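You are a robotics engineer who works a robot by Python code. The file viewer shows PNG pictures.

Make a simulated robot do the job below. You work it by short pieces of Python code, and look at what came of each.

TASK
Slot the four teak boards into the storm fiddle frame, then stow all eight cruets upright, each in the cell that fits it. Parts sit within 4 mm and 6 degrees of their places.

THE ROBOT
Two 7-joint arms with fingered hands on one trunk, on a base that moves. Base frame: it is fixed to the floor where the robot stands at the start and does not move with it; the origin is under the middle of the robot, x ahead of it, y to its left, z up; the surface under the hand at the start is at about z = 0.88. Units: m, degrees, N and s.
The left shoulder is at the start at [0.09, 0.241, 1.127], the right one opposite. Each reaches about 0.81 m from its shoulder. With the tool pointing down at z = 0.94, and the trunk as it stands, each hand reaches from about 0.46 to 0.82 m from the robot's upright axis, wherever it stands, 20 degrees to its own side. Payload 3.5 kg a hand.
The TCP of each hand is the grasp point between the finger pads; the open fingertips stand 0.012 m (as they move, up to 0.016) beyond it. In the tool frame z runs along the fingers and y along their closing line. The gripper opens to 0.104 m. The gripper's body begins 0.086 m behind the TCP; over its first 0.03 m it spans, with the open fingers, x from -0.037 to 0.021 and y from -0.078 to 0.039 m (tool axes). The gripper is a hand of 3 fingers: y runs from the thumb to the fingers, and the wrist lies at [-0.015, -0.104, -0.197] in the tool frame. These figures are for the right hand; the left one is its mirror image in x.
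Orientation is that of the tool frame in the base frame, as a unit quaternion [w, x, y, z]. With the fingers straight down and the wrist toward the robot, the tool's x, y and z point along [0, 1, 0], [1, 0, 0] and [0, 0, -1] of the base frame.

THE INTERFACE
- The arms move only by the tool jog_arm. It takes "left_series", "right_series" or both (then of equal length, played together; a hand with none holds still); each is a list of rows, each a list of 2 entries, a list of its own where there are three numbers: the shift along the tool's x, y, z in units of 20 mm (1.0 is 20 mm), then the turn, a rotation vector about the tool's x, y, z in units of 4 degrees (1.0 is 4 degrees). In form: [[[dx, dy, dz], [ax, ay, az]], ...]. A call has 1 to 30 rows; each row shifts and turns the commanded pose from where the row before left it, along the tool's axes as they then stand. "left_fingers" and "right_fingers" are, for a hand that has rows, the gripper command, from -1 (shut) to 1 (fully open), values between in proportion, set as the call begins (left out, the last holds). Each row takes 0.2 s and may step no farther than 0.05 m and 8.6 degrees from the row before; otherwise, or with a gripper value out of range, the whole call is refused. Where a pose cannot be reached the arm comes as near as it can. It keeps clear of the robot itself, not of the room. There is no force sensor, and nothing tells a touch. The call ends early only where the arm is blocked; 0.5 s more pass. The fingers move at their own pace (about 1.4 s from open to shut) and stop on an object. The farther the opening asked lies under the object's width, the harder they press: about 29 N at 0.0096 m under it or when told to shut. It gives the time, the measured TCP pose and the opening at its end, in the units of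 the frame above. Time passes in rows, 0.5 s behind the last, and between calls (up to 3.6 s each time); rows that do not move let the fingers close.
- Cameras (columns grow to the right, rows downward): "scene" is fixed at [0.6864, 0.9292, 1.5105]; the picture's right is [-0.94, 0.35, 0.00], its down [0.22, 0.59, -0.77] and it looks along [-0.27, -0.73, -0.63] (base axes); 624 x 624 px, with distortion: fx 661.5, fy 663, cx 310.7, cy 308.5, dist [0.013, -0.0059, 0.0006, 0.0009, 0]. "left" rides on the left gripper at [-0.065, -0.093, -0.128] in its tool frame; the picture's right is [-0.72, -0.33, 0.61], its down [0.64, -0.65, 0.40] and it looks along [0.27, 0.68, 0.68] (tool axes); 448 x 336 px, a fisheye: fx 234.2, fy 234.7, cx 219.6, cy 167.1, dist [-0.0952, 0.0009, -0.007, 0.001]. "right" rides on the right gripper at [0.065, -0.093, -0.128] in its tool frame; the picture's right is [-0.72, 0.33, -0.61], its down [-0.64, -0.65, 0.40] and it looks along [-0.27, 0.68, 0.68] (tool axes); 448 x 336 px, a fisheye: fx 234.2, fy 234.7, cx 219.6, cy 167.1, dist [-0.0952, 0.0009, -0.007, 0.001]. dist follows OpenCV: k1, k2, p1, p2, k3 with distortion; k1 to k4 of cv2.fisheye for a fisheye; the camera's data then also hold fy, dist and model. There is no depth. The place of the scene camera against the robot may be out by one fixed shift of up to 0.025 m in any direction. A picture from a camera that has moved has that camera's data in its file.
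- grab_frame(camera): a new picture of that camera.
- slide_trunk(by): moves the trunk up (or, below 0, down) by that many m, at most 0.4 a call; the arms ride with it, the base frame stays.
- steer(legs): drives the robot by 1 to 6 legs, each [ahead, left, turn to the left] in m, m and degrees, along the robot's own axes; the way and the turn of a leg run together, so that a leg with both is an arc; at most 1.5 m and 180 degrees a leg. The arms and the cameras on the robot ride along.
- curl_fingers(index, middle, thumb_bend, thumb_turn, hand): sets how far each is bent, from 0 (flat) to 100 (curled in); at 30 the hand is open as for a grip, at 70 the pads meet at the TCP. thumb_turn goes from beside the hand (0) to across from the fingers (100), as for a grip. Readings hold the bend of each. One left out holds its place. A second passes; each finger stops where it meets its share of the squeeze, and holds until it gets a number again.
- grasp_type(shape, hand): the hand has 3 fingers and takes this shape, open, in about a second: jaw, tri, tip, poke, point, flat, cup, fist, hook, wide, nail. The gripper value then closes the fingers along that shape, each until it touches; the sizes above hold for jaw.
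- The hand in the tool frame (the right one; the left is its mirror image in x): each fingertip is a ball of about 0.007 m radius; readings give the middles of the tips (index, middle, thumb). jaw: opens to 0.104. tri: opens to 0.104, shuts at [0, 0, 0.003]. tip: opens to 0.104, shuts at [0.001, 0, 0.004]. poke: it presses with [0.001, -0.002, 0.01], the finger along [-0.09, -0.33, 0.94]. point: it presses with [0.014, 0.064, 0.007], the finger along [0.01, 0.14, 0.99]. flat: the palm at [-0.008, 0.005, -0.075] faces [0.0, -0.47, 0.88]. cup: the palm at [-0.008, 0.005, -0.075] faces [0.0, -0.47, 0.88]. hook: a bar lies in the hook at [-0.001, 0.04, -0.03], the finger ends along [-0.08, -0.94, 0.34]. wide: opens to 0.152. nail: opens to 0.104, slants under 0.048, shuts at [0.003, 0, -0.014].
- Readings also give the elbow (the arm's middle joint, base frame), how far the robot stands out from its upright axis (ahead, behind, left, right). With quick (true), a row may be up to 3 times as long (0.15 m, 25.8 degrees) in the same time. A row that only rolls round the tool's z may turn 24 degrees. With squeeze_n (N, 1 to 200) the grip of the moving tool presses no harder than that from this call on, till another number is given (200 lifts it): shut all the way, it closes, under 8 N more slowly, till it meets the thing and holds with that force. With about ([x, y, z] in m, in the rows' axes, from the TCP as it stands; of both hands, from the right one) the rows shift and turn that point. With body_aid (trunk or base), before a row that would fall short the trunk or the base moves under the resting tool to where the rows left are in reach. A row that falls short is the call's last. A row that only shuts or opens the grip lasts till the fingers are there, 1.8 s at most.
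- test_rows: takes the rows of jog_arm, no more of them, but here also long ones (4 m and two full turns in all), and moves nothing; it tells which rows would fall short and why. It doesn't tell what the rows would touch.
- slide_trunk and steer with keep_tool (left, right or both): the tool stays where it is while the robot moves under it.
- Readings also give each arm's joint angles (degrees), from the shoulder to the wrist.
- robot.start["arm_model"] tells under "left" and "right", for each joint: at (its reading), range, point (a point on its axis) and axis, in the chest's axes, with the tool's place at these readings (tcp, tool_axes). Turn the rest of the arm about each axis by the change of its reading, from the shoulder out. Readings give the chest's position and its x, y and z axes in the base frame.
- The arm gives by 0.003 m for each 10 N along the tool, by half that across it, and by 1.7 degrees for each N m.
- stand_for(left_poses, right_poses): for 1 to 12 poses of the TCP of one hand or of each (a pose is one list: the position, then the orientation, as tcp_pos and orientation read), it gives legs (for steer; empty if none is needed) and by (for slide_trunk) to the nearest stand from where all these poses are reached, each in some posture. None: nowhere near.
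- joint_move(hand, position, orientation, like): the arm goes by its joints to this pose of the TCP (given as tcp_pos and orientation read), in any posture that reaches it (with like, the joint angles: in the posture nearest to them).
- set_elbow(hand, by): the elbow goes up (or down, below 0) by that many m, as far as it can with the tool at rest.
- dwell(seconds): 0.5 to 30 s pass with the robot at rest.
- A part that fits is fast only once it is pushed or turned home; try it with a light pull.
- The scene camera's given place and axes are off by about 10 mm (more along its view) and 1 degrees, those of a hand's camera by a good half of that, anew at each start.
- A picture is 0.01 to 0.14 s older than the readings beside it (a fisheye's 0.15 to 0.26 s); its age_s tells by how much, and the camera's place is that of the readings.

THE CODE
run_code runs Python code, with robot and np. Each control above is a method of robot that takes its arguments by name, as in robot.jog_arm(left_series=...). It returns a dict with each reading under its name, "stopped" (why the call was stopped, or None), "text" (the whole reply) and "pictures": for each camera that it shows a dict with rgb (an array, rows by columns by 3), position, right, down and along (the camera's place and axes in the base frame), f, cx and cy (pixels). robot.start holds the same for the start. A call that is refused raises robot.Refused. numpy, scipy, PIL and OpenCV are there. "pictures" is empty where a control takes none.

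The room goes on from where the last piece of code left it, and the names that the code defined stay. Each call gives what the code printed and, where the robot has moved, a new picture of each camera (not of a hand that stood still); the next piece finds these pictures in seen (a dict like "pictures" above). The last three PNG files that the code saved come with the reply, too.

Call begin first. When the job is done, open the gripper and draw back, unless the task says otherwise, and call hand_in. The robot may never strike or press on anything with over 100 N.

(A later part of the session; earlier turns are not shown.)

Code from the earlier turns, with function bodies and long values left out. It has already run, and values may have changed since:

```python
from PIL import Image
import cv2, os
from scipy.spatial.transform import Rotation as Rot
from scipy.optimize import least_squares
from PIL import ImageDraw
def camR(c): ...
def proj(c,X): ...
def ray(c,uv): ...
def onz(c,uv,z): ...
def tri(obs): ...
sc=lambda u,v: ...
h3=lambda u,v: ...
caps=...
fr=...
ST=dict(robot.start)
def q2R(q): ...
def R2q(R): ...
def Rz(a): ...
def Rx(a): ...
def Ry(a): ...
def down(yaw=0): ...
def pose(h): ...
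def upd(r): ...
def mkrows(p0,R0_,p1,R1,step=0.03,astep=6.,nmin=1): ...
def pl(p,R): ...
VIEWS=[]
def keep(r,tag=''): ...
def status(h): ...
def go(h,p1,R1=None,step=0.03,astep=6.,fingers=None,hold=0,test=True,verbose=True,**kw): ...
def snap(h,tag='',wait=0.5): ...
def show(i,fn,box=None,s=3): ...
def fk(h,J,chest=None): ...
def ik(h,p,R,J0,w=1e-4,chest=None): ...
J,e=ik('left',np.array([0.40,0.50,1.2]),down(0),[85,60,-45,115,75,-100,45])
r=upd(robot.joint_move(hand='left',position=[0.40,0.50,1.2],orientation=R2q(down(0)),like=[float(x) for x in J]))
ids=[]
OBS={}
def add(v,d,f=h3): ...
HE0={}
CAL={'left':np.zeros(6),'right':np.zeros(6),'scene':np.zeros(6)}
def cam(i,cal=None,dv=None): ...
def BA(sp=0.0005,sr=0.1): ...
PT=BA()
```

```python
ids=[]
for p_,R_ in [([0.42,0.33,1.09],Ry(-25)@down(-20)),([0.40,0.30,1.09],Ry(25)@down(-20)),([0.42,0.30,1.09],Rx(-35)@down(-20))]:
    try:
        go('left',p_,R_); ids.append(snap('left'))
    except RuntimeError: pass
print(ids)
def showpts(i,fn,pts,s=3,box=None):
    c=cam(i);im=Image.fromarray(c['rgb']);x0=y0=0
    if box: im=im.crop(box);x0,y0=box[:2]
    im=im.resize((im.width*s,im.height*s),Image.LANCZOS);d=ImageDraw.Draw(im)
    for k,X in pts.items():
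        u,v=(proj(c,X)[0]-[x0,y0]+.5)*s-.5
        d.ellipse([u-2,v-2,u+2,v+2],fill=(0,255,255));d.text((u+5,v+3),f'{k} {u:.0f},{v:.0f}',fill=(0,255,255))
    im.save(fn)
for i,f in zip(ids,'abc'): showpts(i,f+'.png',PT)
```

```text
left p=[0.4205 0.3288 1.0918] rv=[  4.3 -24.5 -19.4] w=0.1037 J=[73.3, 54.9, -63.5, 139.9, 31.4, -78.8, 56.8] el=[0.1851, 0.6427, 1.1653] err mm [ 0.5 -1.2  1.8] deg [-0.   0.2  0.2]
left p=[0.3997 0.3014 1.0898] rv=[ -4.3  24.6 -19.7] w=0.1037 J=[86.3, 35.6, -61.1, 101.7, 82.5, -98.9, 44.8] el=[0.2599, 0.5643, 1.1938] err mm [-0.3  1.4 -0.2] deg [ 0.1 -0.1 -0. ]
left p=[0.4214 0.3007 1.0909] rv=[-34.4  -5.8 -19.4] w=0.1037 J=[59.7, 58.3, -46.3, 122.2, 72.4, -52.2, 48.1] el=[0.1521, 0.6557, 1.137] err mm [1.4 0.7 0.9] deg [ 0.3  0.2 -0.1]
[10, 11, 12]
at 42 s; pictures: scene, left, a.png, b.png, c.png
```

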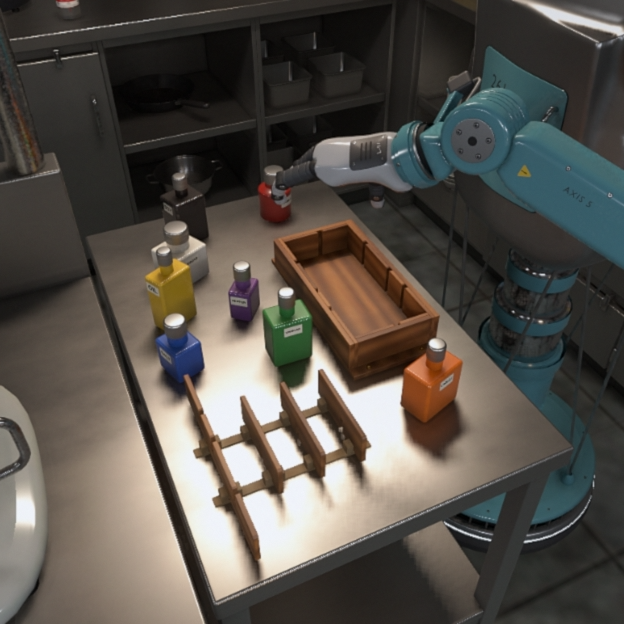

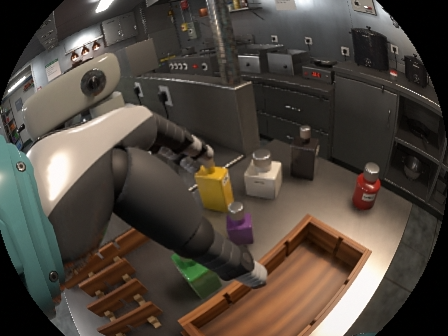

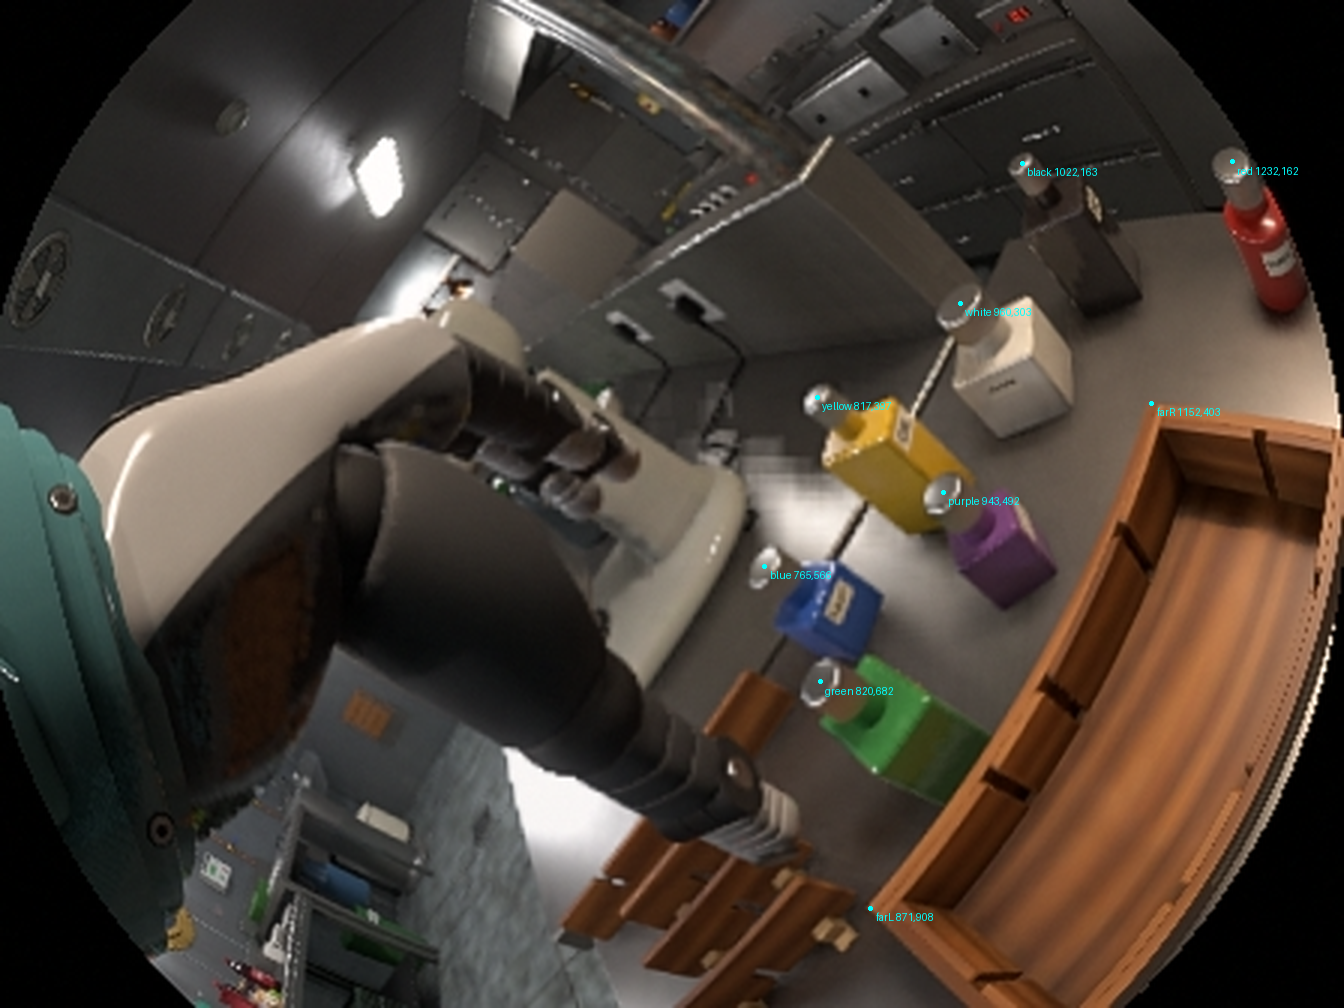

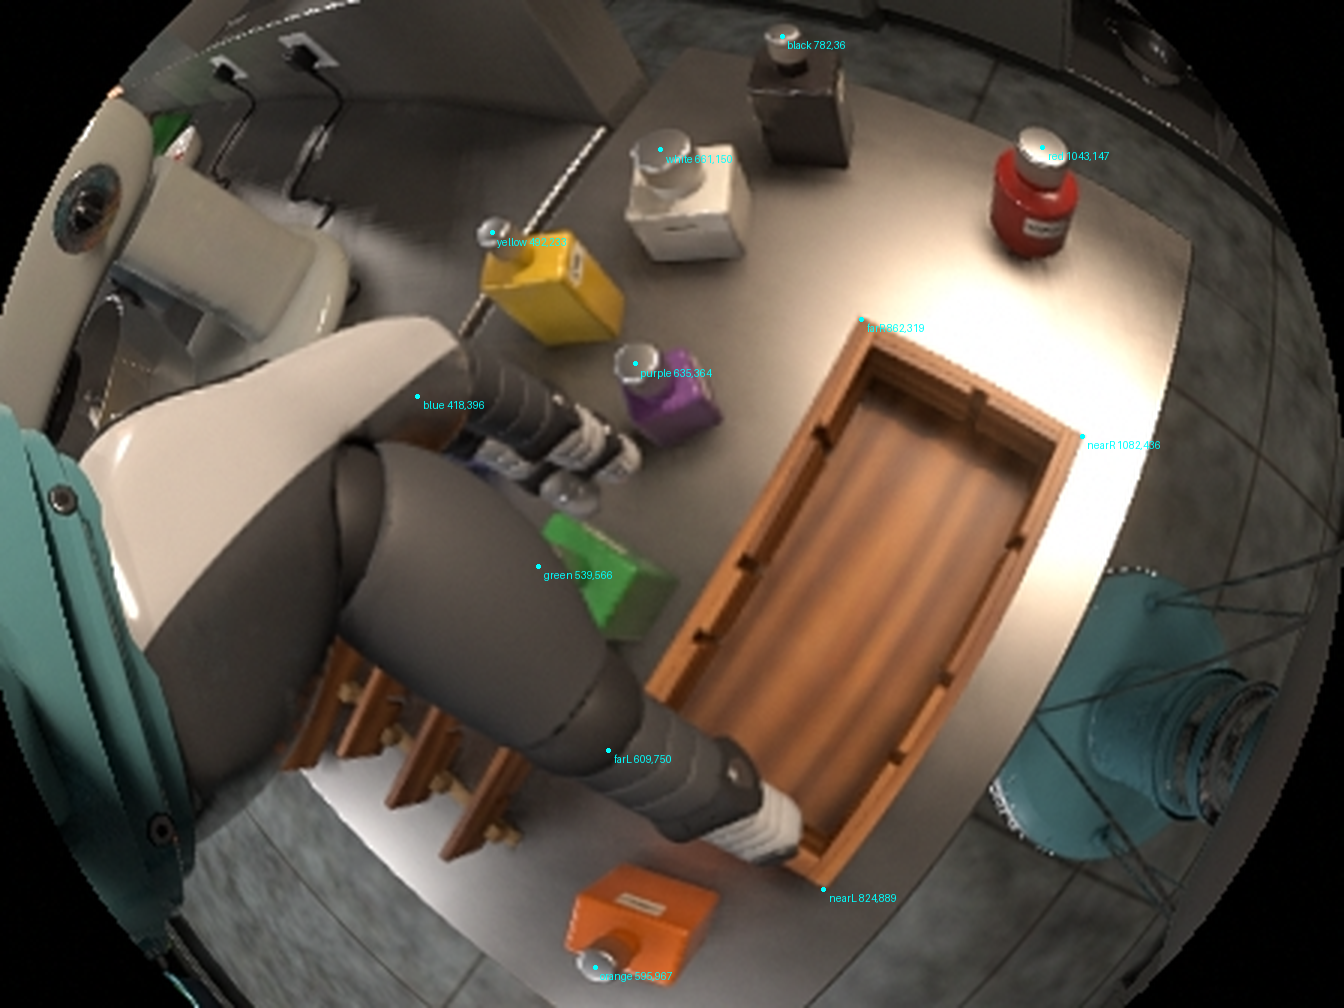

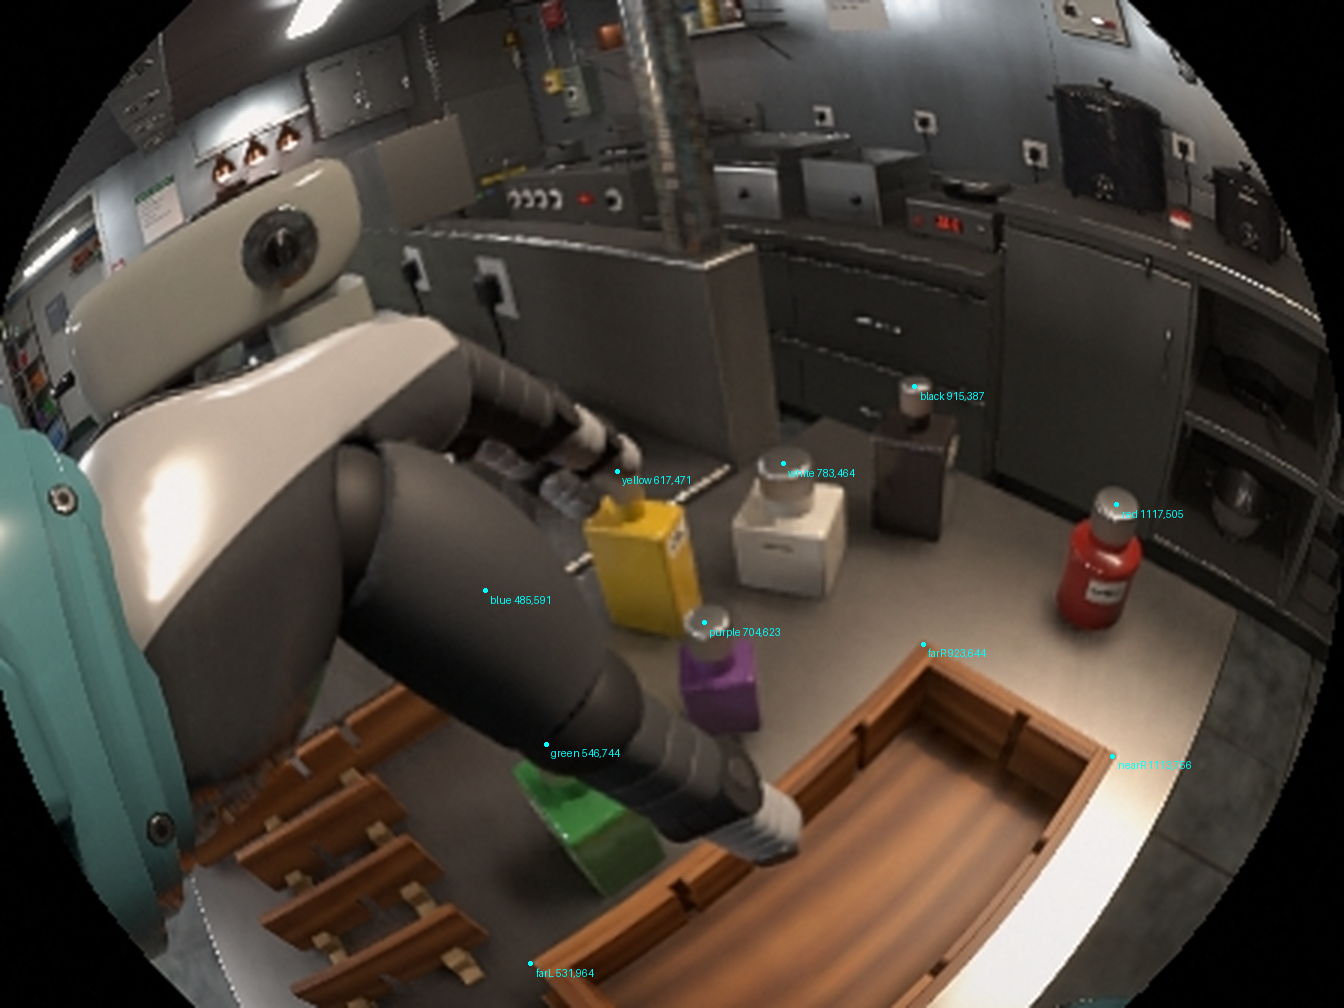

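```python
add(10,dict(black=(1022,165),red=(1229,164),white=(960,305),yellow=(817,400),purple=(943,493),blue=(765,567),green=(821,683),farR=(1152,405),farL=(871,909)))
add(11,dict(black=(782,37),white=(660,151),yellow=(492,233),purple=(636,364),red=(1042,146),farR=(863,317),nearR=(1082,436),nearL=(821,888),orange=(596,965)))
add(12,dict(black=(915,386),white=(783,464),purple=(706,622),red=(1115,503),farR=(925,645),nearR=(1111,754),farL=(532,965)))
OBS.pop((0,'farL'));OBS.pop((5,'nearL'))
PT=BA()
for k,v in PT.items(): print(k,v)
def rect(i,o,ex,ey,xr,yr,res=0.00025,grid=0.01,label=True):
    # picture of plane o + a*ex + b*ey ; a to the right, b downward ; ranges in m
    c=cam(i) if not(isinstance(i,dict) and i.get('done')) else i
    a=np.arange(xr[0],xr[1],res);b=np.arange(yr[0],yr[1],res)
    A,B=np.meshgrid(a,b);X=np.array(o)+A[...,None]*np.array(ex)+B[...,None]*np.array(ey)
    uv=proj(c,X.reshape(-1,3)).reshape(*A.shape,2).astype(np.float32)
    im=Image.fromarray(cv2.remap(c['rgb'],uv[...,0],uv[...,1],cv2.INTER_CUBIC))
    if grid:
        d=ImageDraw.Draw(im)
        for t in np.arange(np.ceil(xr[0]/grid)*grid,xr[1],grid):
            u=(t-xr[0])/res;d.line([u,0,u,6],fill=(0,255,255));d.line([u,im.height-6,u,im.height],fill=(0,255,255))
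            if label: d.text((u-8,8),f'{t*1000:.0f}',fill=(0,255,255))
        for t in np.arange(np.ceil(yr[0]/grid)*grid,yr[1],grid):
            v=(t-yr[0])/res;d.line([0,v,6,v],fill=(0,255,255));d.line([im.width-6,v,im.width,v],fill=(0,255,255))
            if label: d.text((8,v-5),f'{t*1000:.0f}',fill=(0,255,255))
    return im
def stack(ims,ax=0):
    return Image.fromarray(np.concatenate([np.array(i) for i in ims],ax))
C4=np.array([PT[k] for k in('farL','farR','nearR','nearL')]);FO=C4.mean(0)
ev=(C4[0]+C4[3]-C4[1]-C4[2]);fyaw=np.degrees(np.arctan2(ev[1],ev[0]))-90;print(FO,fyaw)
FU=Rz(fyaw)[:,0];FV=Rz(fyaw)[:,1]
for vs,f in zip([(4,5),(6,11),(3,12)],'abc'):
    stack([rect(v,FO,-FV,-FU,(-.14,.14),(-.078,.078)) for v in vs]).save(f+'.png')
```

```text
left [ 1.6354  5.7548 -1.3998] [-0.1058  0.4264  0.4109] sd [1.005  1.0209 0.9007] [0.1492 0.1472 0.1335]
right [ 2.1457  0.5063 -3.4334] [0.3506 0.0551 0.089 ] sd [3.0847 3.2967 2.3914] [0.4159 0.4312 0.2677]
scene [ 0.6913 10.3363 -1.0628] [-1.6242  0.3832  0.3815] sd [4.316  3.5238 2.845 ] [0.217  0.2825 0.2212]
0 [ 0.  0. -0.] [ 0. -0. -0.] rms 0.24 []
1 [-0. -0.  0.] [ 0.   -0.01  0.  ] rms 0.36 []
2 [0.2 0.3 0.3] [ 0.03 -0.16  0.01] rms 0.46 [('blue', array([1.2, 0.4]))]
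3 [ 0.1  0.1 -0.5] [0.02 0.   0.08] rms 0.31 []
4 [ 0.1 -0.8  0. ] [-0.13  0.   -0.07] rms 0.23 []
5 [ 0.2 -0.2 -0.2] [-0.02  0.01  0.06] rms 0.31 []
6 [-0.1  0.2 -0. ] [ 0.03 -0.   -0.02] rms 0.33 []
7 [-0.3 -0.4  0.2] [-0.05  0.03 -0.04] rms 0.4 []
8 [ 0.1  0.3 -0.3] [ 0.11 -0.    0.04] rms 0.18 []
9 [-0.3  0.1 -0.1] [ 0.02  0.05 -0.01] rms 0.17 []
10 [-0.1 -0.1  0.3] [-0.03 -0.03 -0.05] rms 0.24 []
11 [-0.1 -0.   0.1] [0.01 0.01 0.01] rms 0.28 []
12 [0.1 0.1 0. ] [ 0.04 -0.02 -0.02] rms 0.32 []
black [0.5559 0.0214 0.9912]
blue [0.6299 0.3096 0.9602]
farL [0.431  0.3982 0.9291]
farR [0.4475 0.1471 0.9282]
green [0.4919 0.334  0.982 ]
nearL [0.3016 0.3897 0.93  ]
nearR [0.3187 0.1389 0.9282]
orange [0.3593 0.4769 0.9771]
purple [0.5214 0.233  0.9598]
red [0.4003 0.0033 0.9613]
white [0.5866 0.1185 0.9662]
yellow [0.6186 0.2143 0.9975]
[0.3747 0.2685 0.9289] 3.827987178706252
at 42 s; pictures: a.png, b.png, c.png
```

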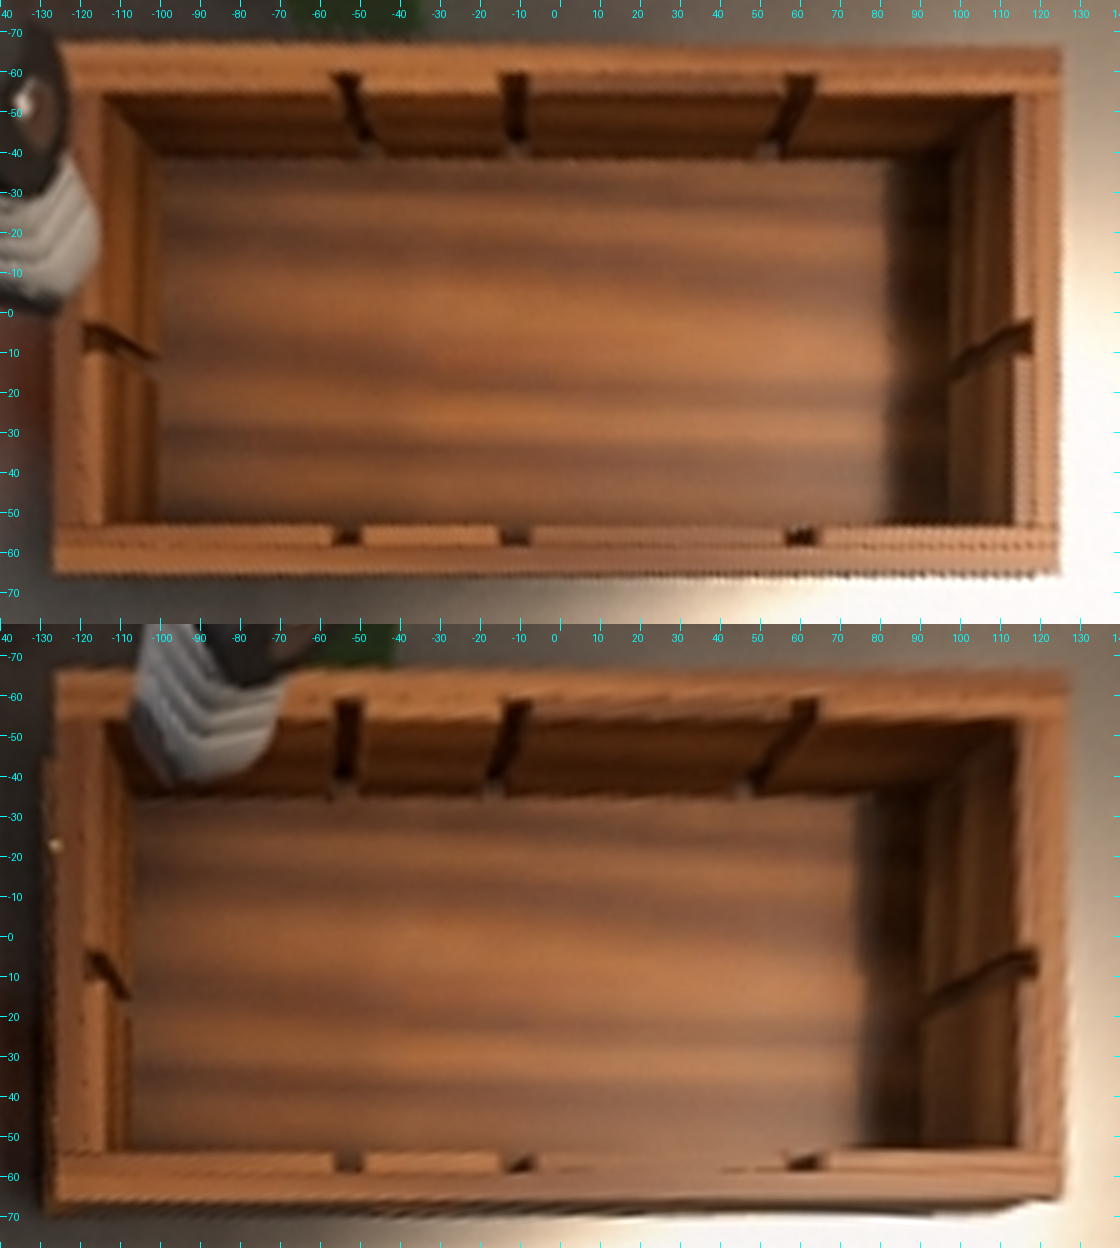

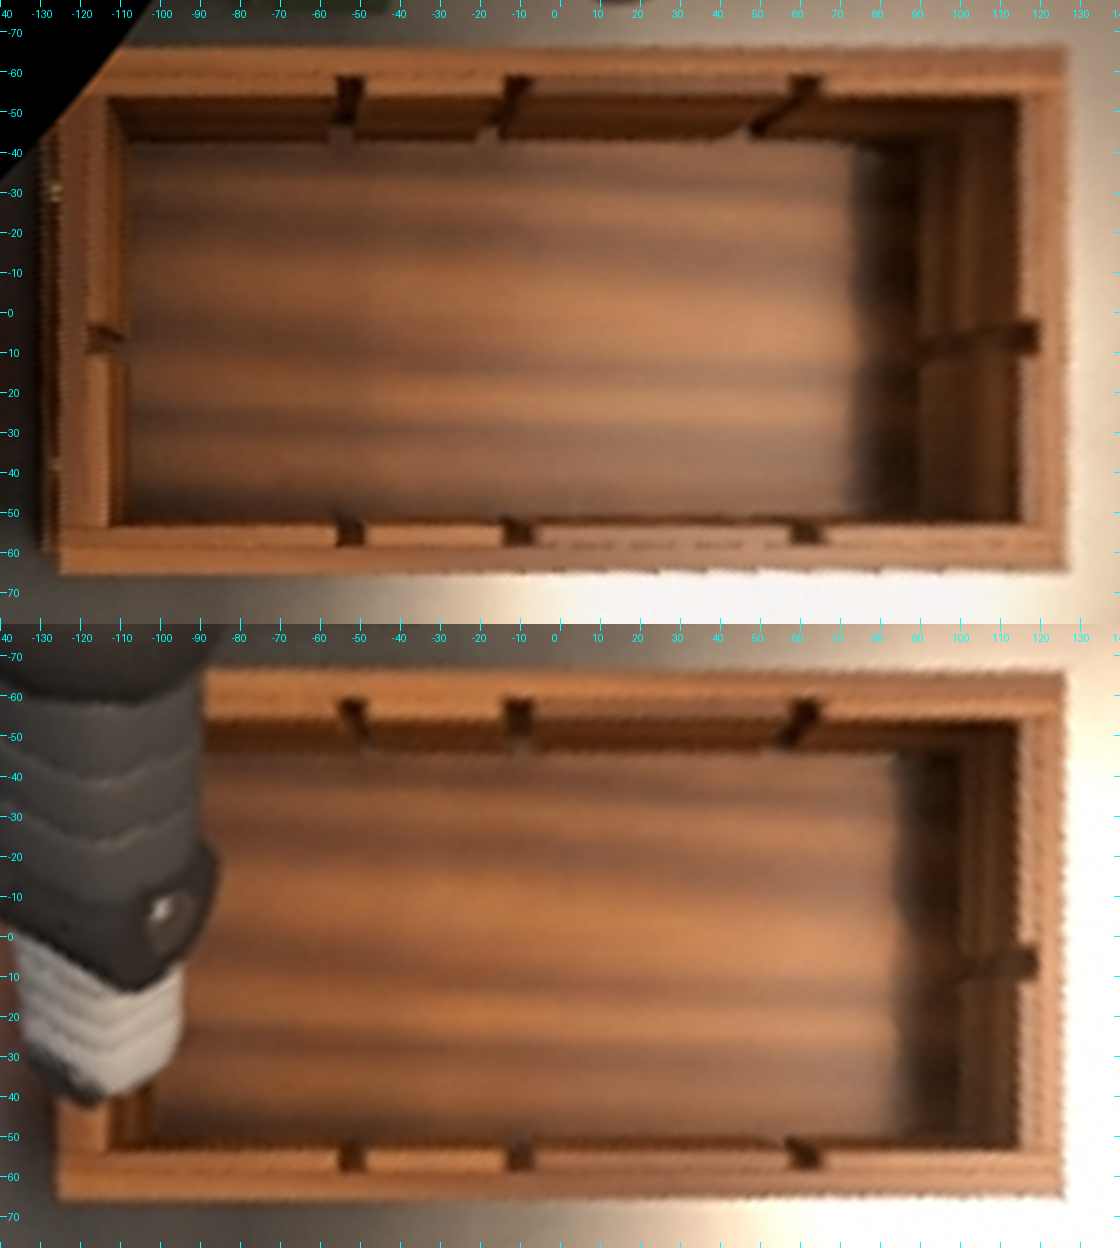

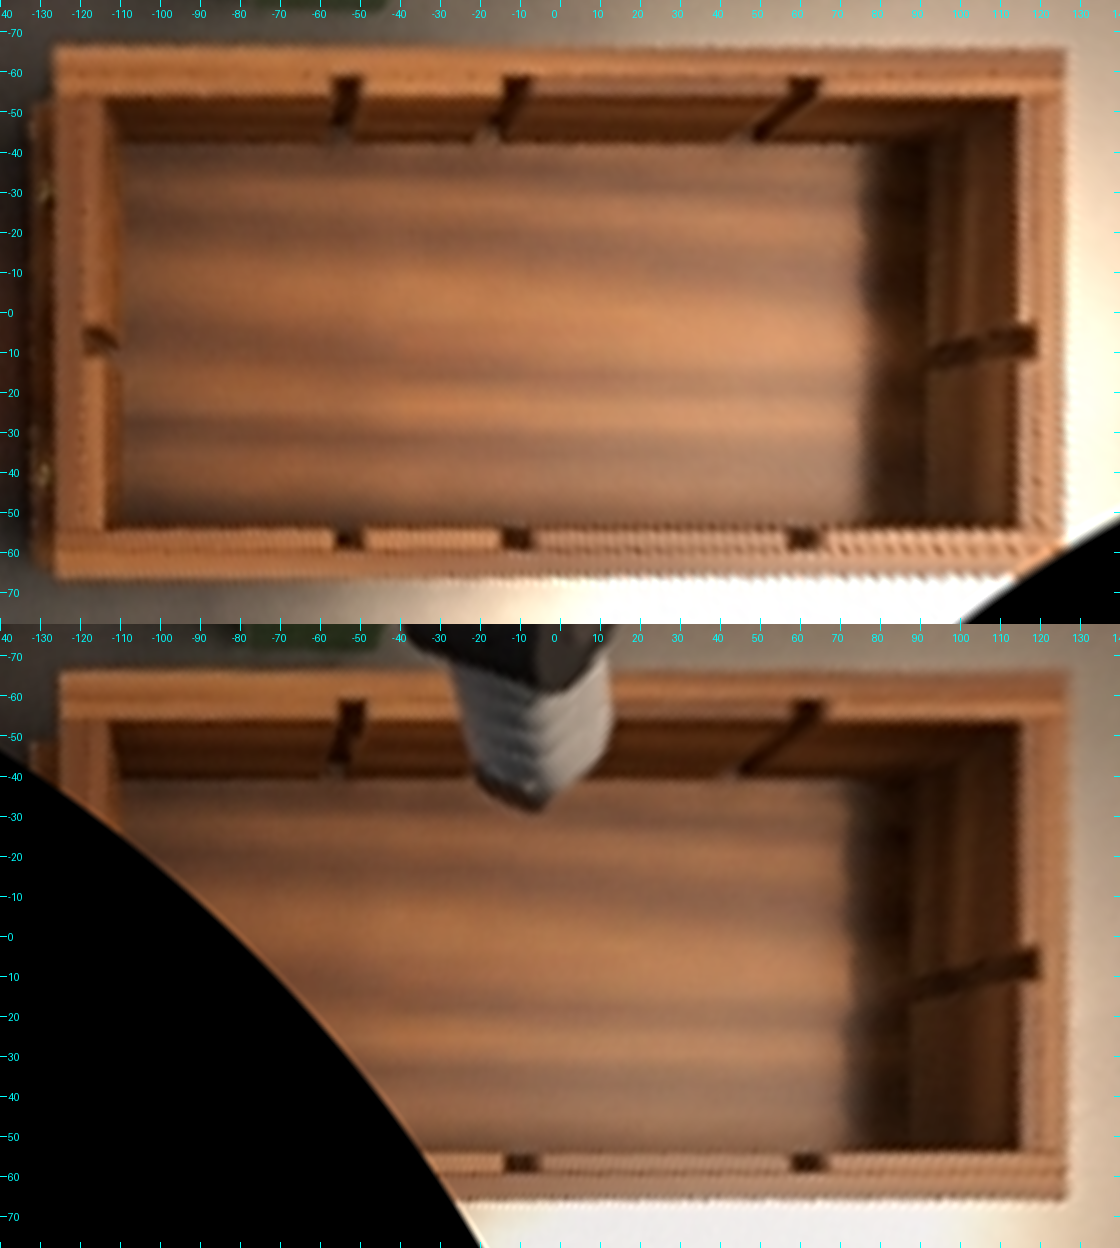

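```python
print(tri([(cam(7),h3(975,245)),(cam(8),h3(812,386)),(cam(9),h3(1079,458)),(cam(0),sc(171,706))]))
print(tri([(cam(7),h3(657,566)),(cam(9),h3(657,499)),(cam(0),sc(376,1190))]))
print(tri([(cam(7),h3(1131,510)),(cam(8),h3(1103,472)),(cam(0),sc(572,690))]))
print(tri([(cam(7),h3(925,724)),(cam(8),h3(1085,765)),(cam(0),sc(700,890))]))
for v,f in zip((7,8,9),'abc'):
    rect(v,[0,0,0.929],[0,-1,0],[-1,0,0],(-.60,-.32),(-.65,-.45)).save(f+'.png')
```

```text
(array([0.6338, 0.3697, 0.9245]), [array([0.7, 0.4]), array([0.3, 0.4]), array([-0.8, -0. ]), array([-1.3, -1. ])])
(array([0.6183, 0.602 , 0.9241]), [array([0.2, 0.7]), array([ 0.1, -0.7]), array([ 0.2, -0.5])])
(array([0.4802, 0.4193, 0.9243]), [array([0.2, 0.6]), array([-0. ,  0.6]), array([-0.7, -0.7])])
(array([0.4727, 0.533 , 0.9259]), [array([-0.7,  0.2]), array([-0.3, -1.6]), array([1.2, 0.6])])
at 42 s; pictures: a.png, b.png, c.png
```

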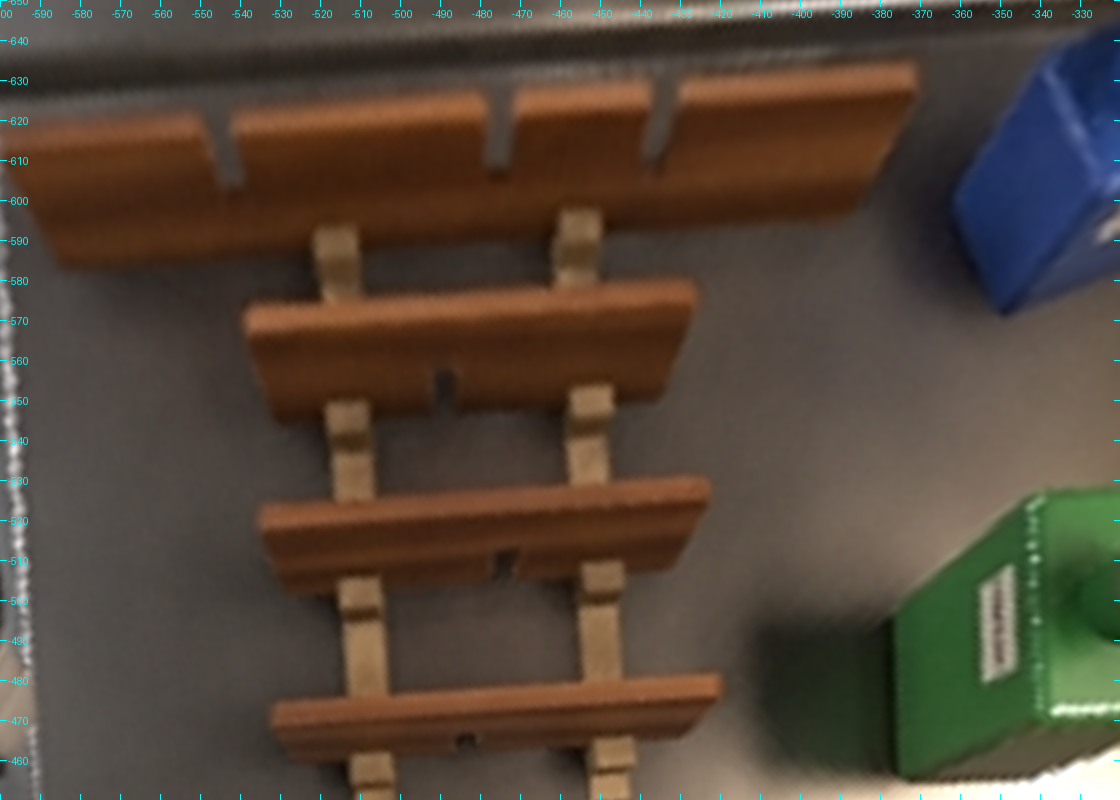

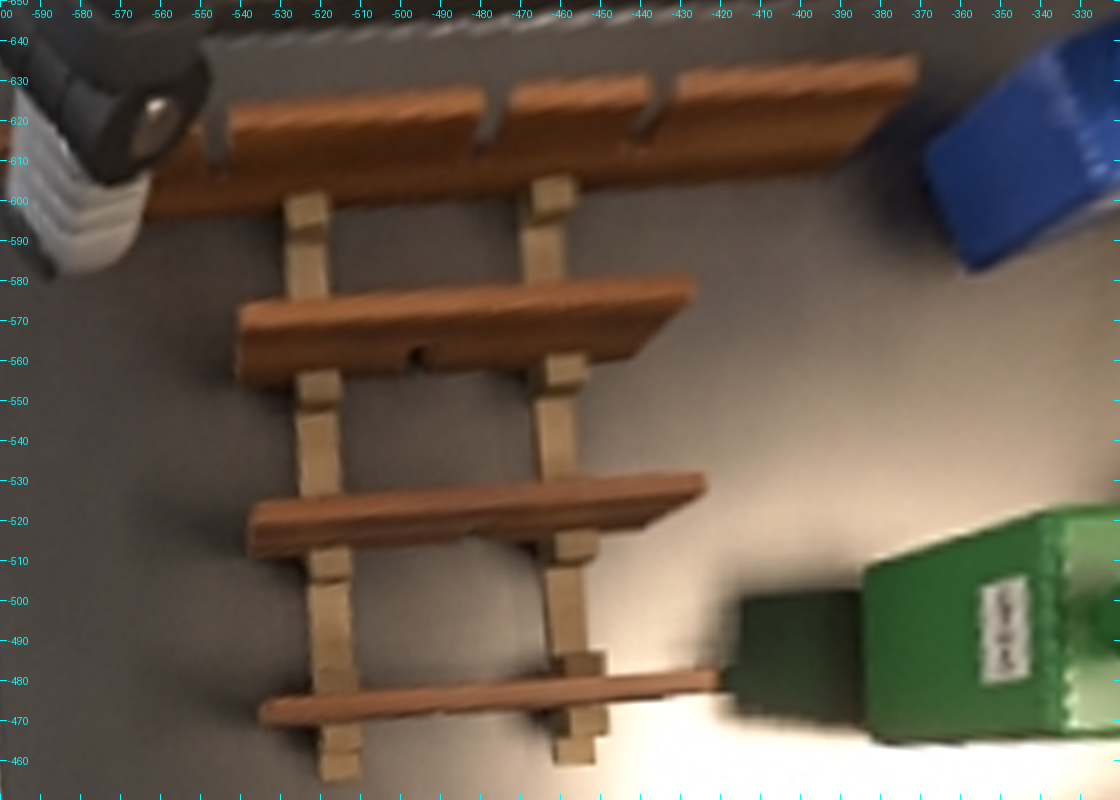

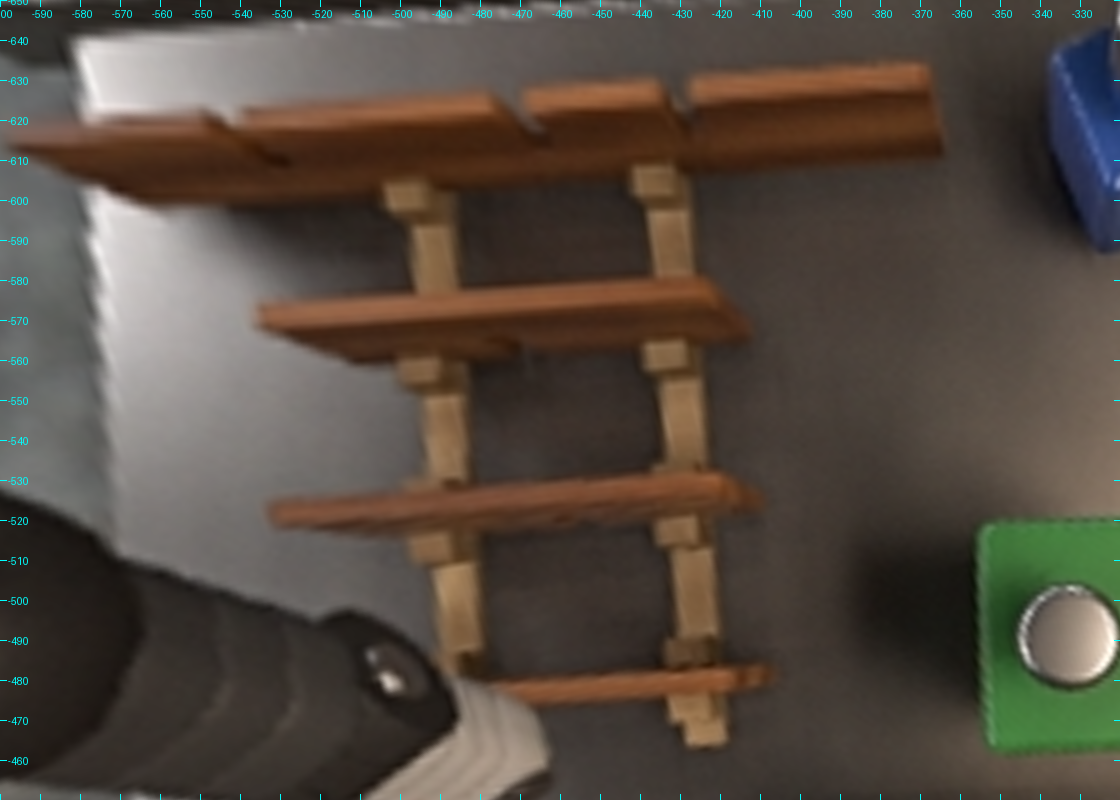

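```python
RO=np.array([0.6263,0.486,0.924])
for v,f in zip((7,8,9),'abc'):
    rect(v,RO,-FV,-FU,(-.13,.13),(-.015,.17)).save(f+'.png')
```

```text
at 42 s; pictures: a.png, b.png, c.png
```

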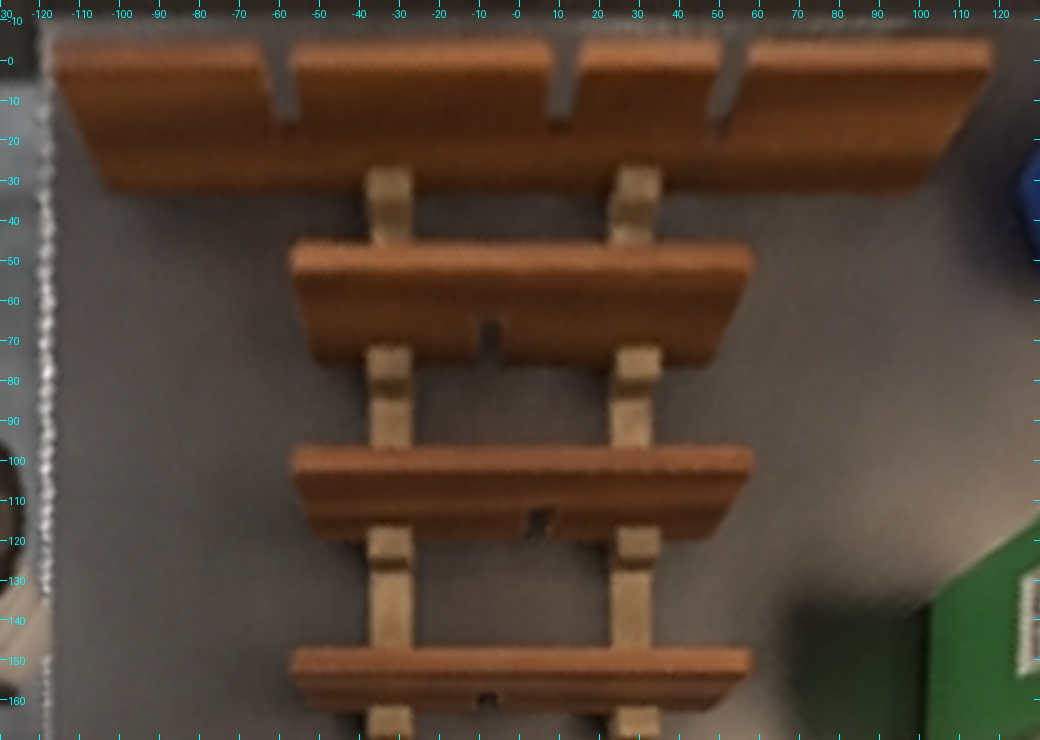

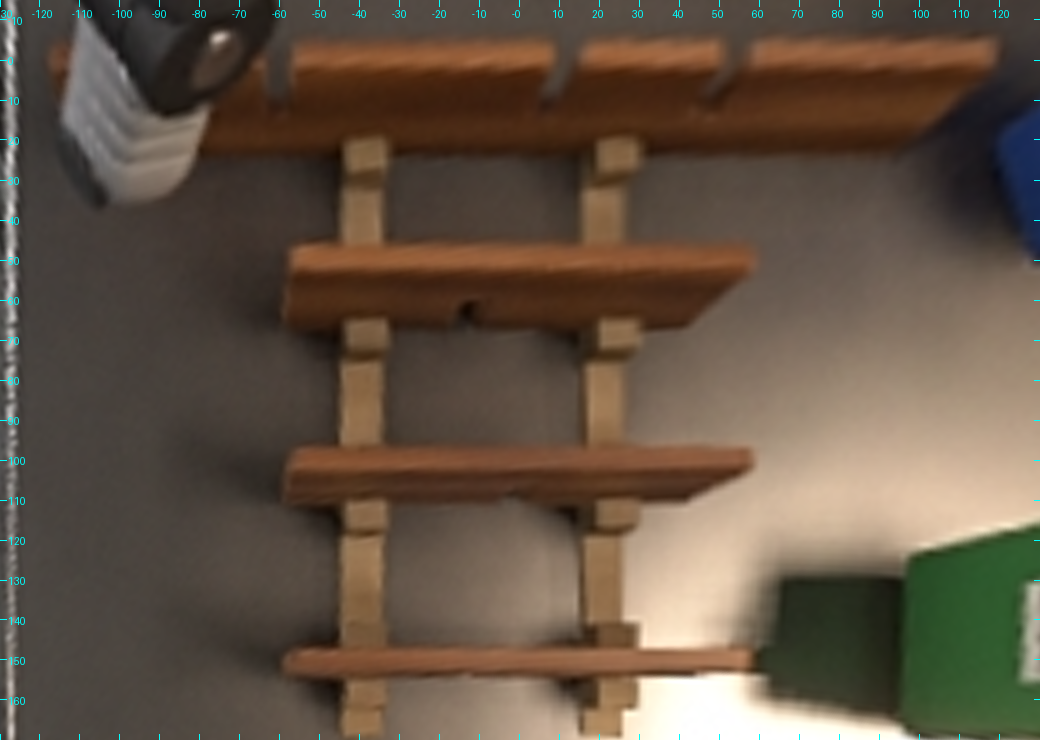

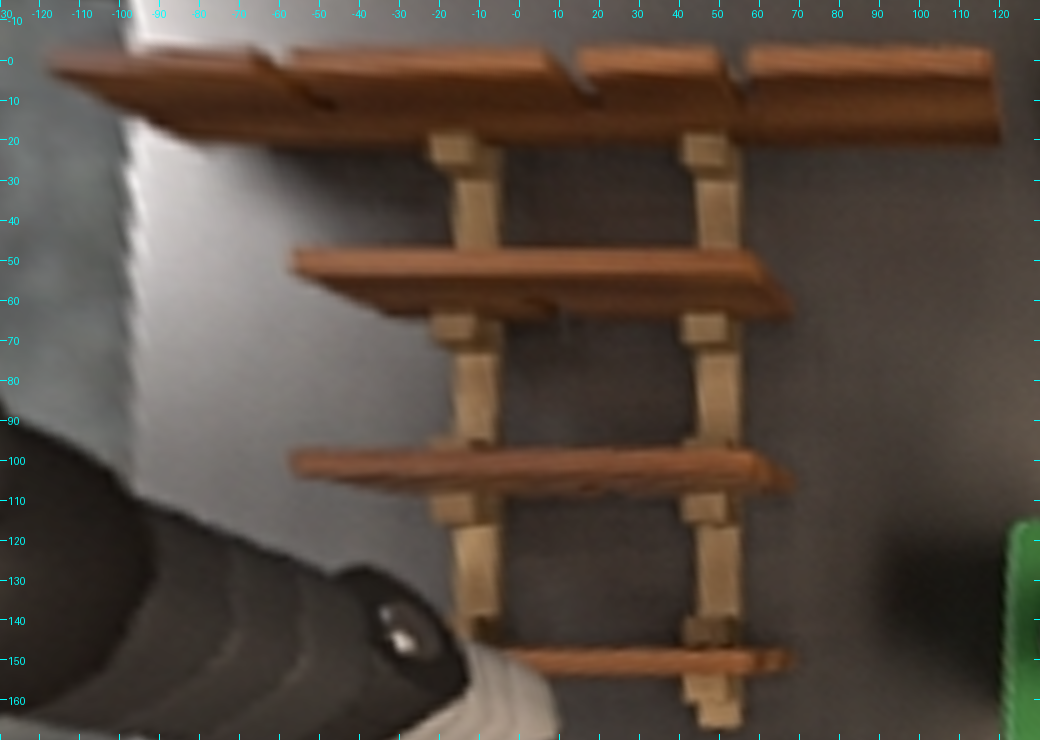

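```python
RO=np.array([0.6263,0.486,0.9245])-0.0006*FV+0.0002*FU
ims=[rect(7,RO-FU*(0.003+0.05*k),-FV,[0,0,-1],(-.13,.13),(-.01,.055)) for k in range(4)]
stack(ims).save('a.png')
ims=[rect(12,RO-FU*(0.003+0.05*k),-FV,[0,0,-1],(-.13,.13),(-.01,.055)) for k in range(4)]
stack(ims).save('b.png')
FO=FO-0.0003*FV+0.0004*FU
ims=[rect(v,FO+FU*0.0538,-FV,[0,0,-1],(-.13,.13),(-.01,.055)) for v in (4,5,10)]
stack(ims).save('c.png')
```

```text
at 42 s; pictures: a.png, b.png, c.png
```

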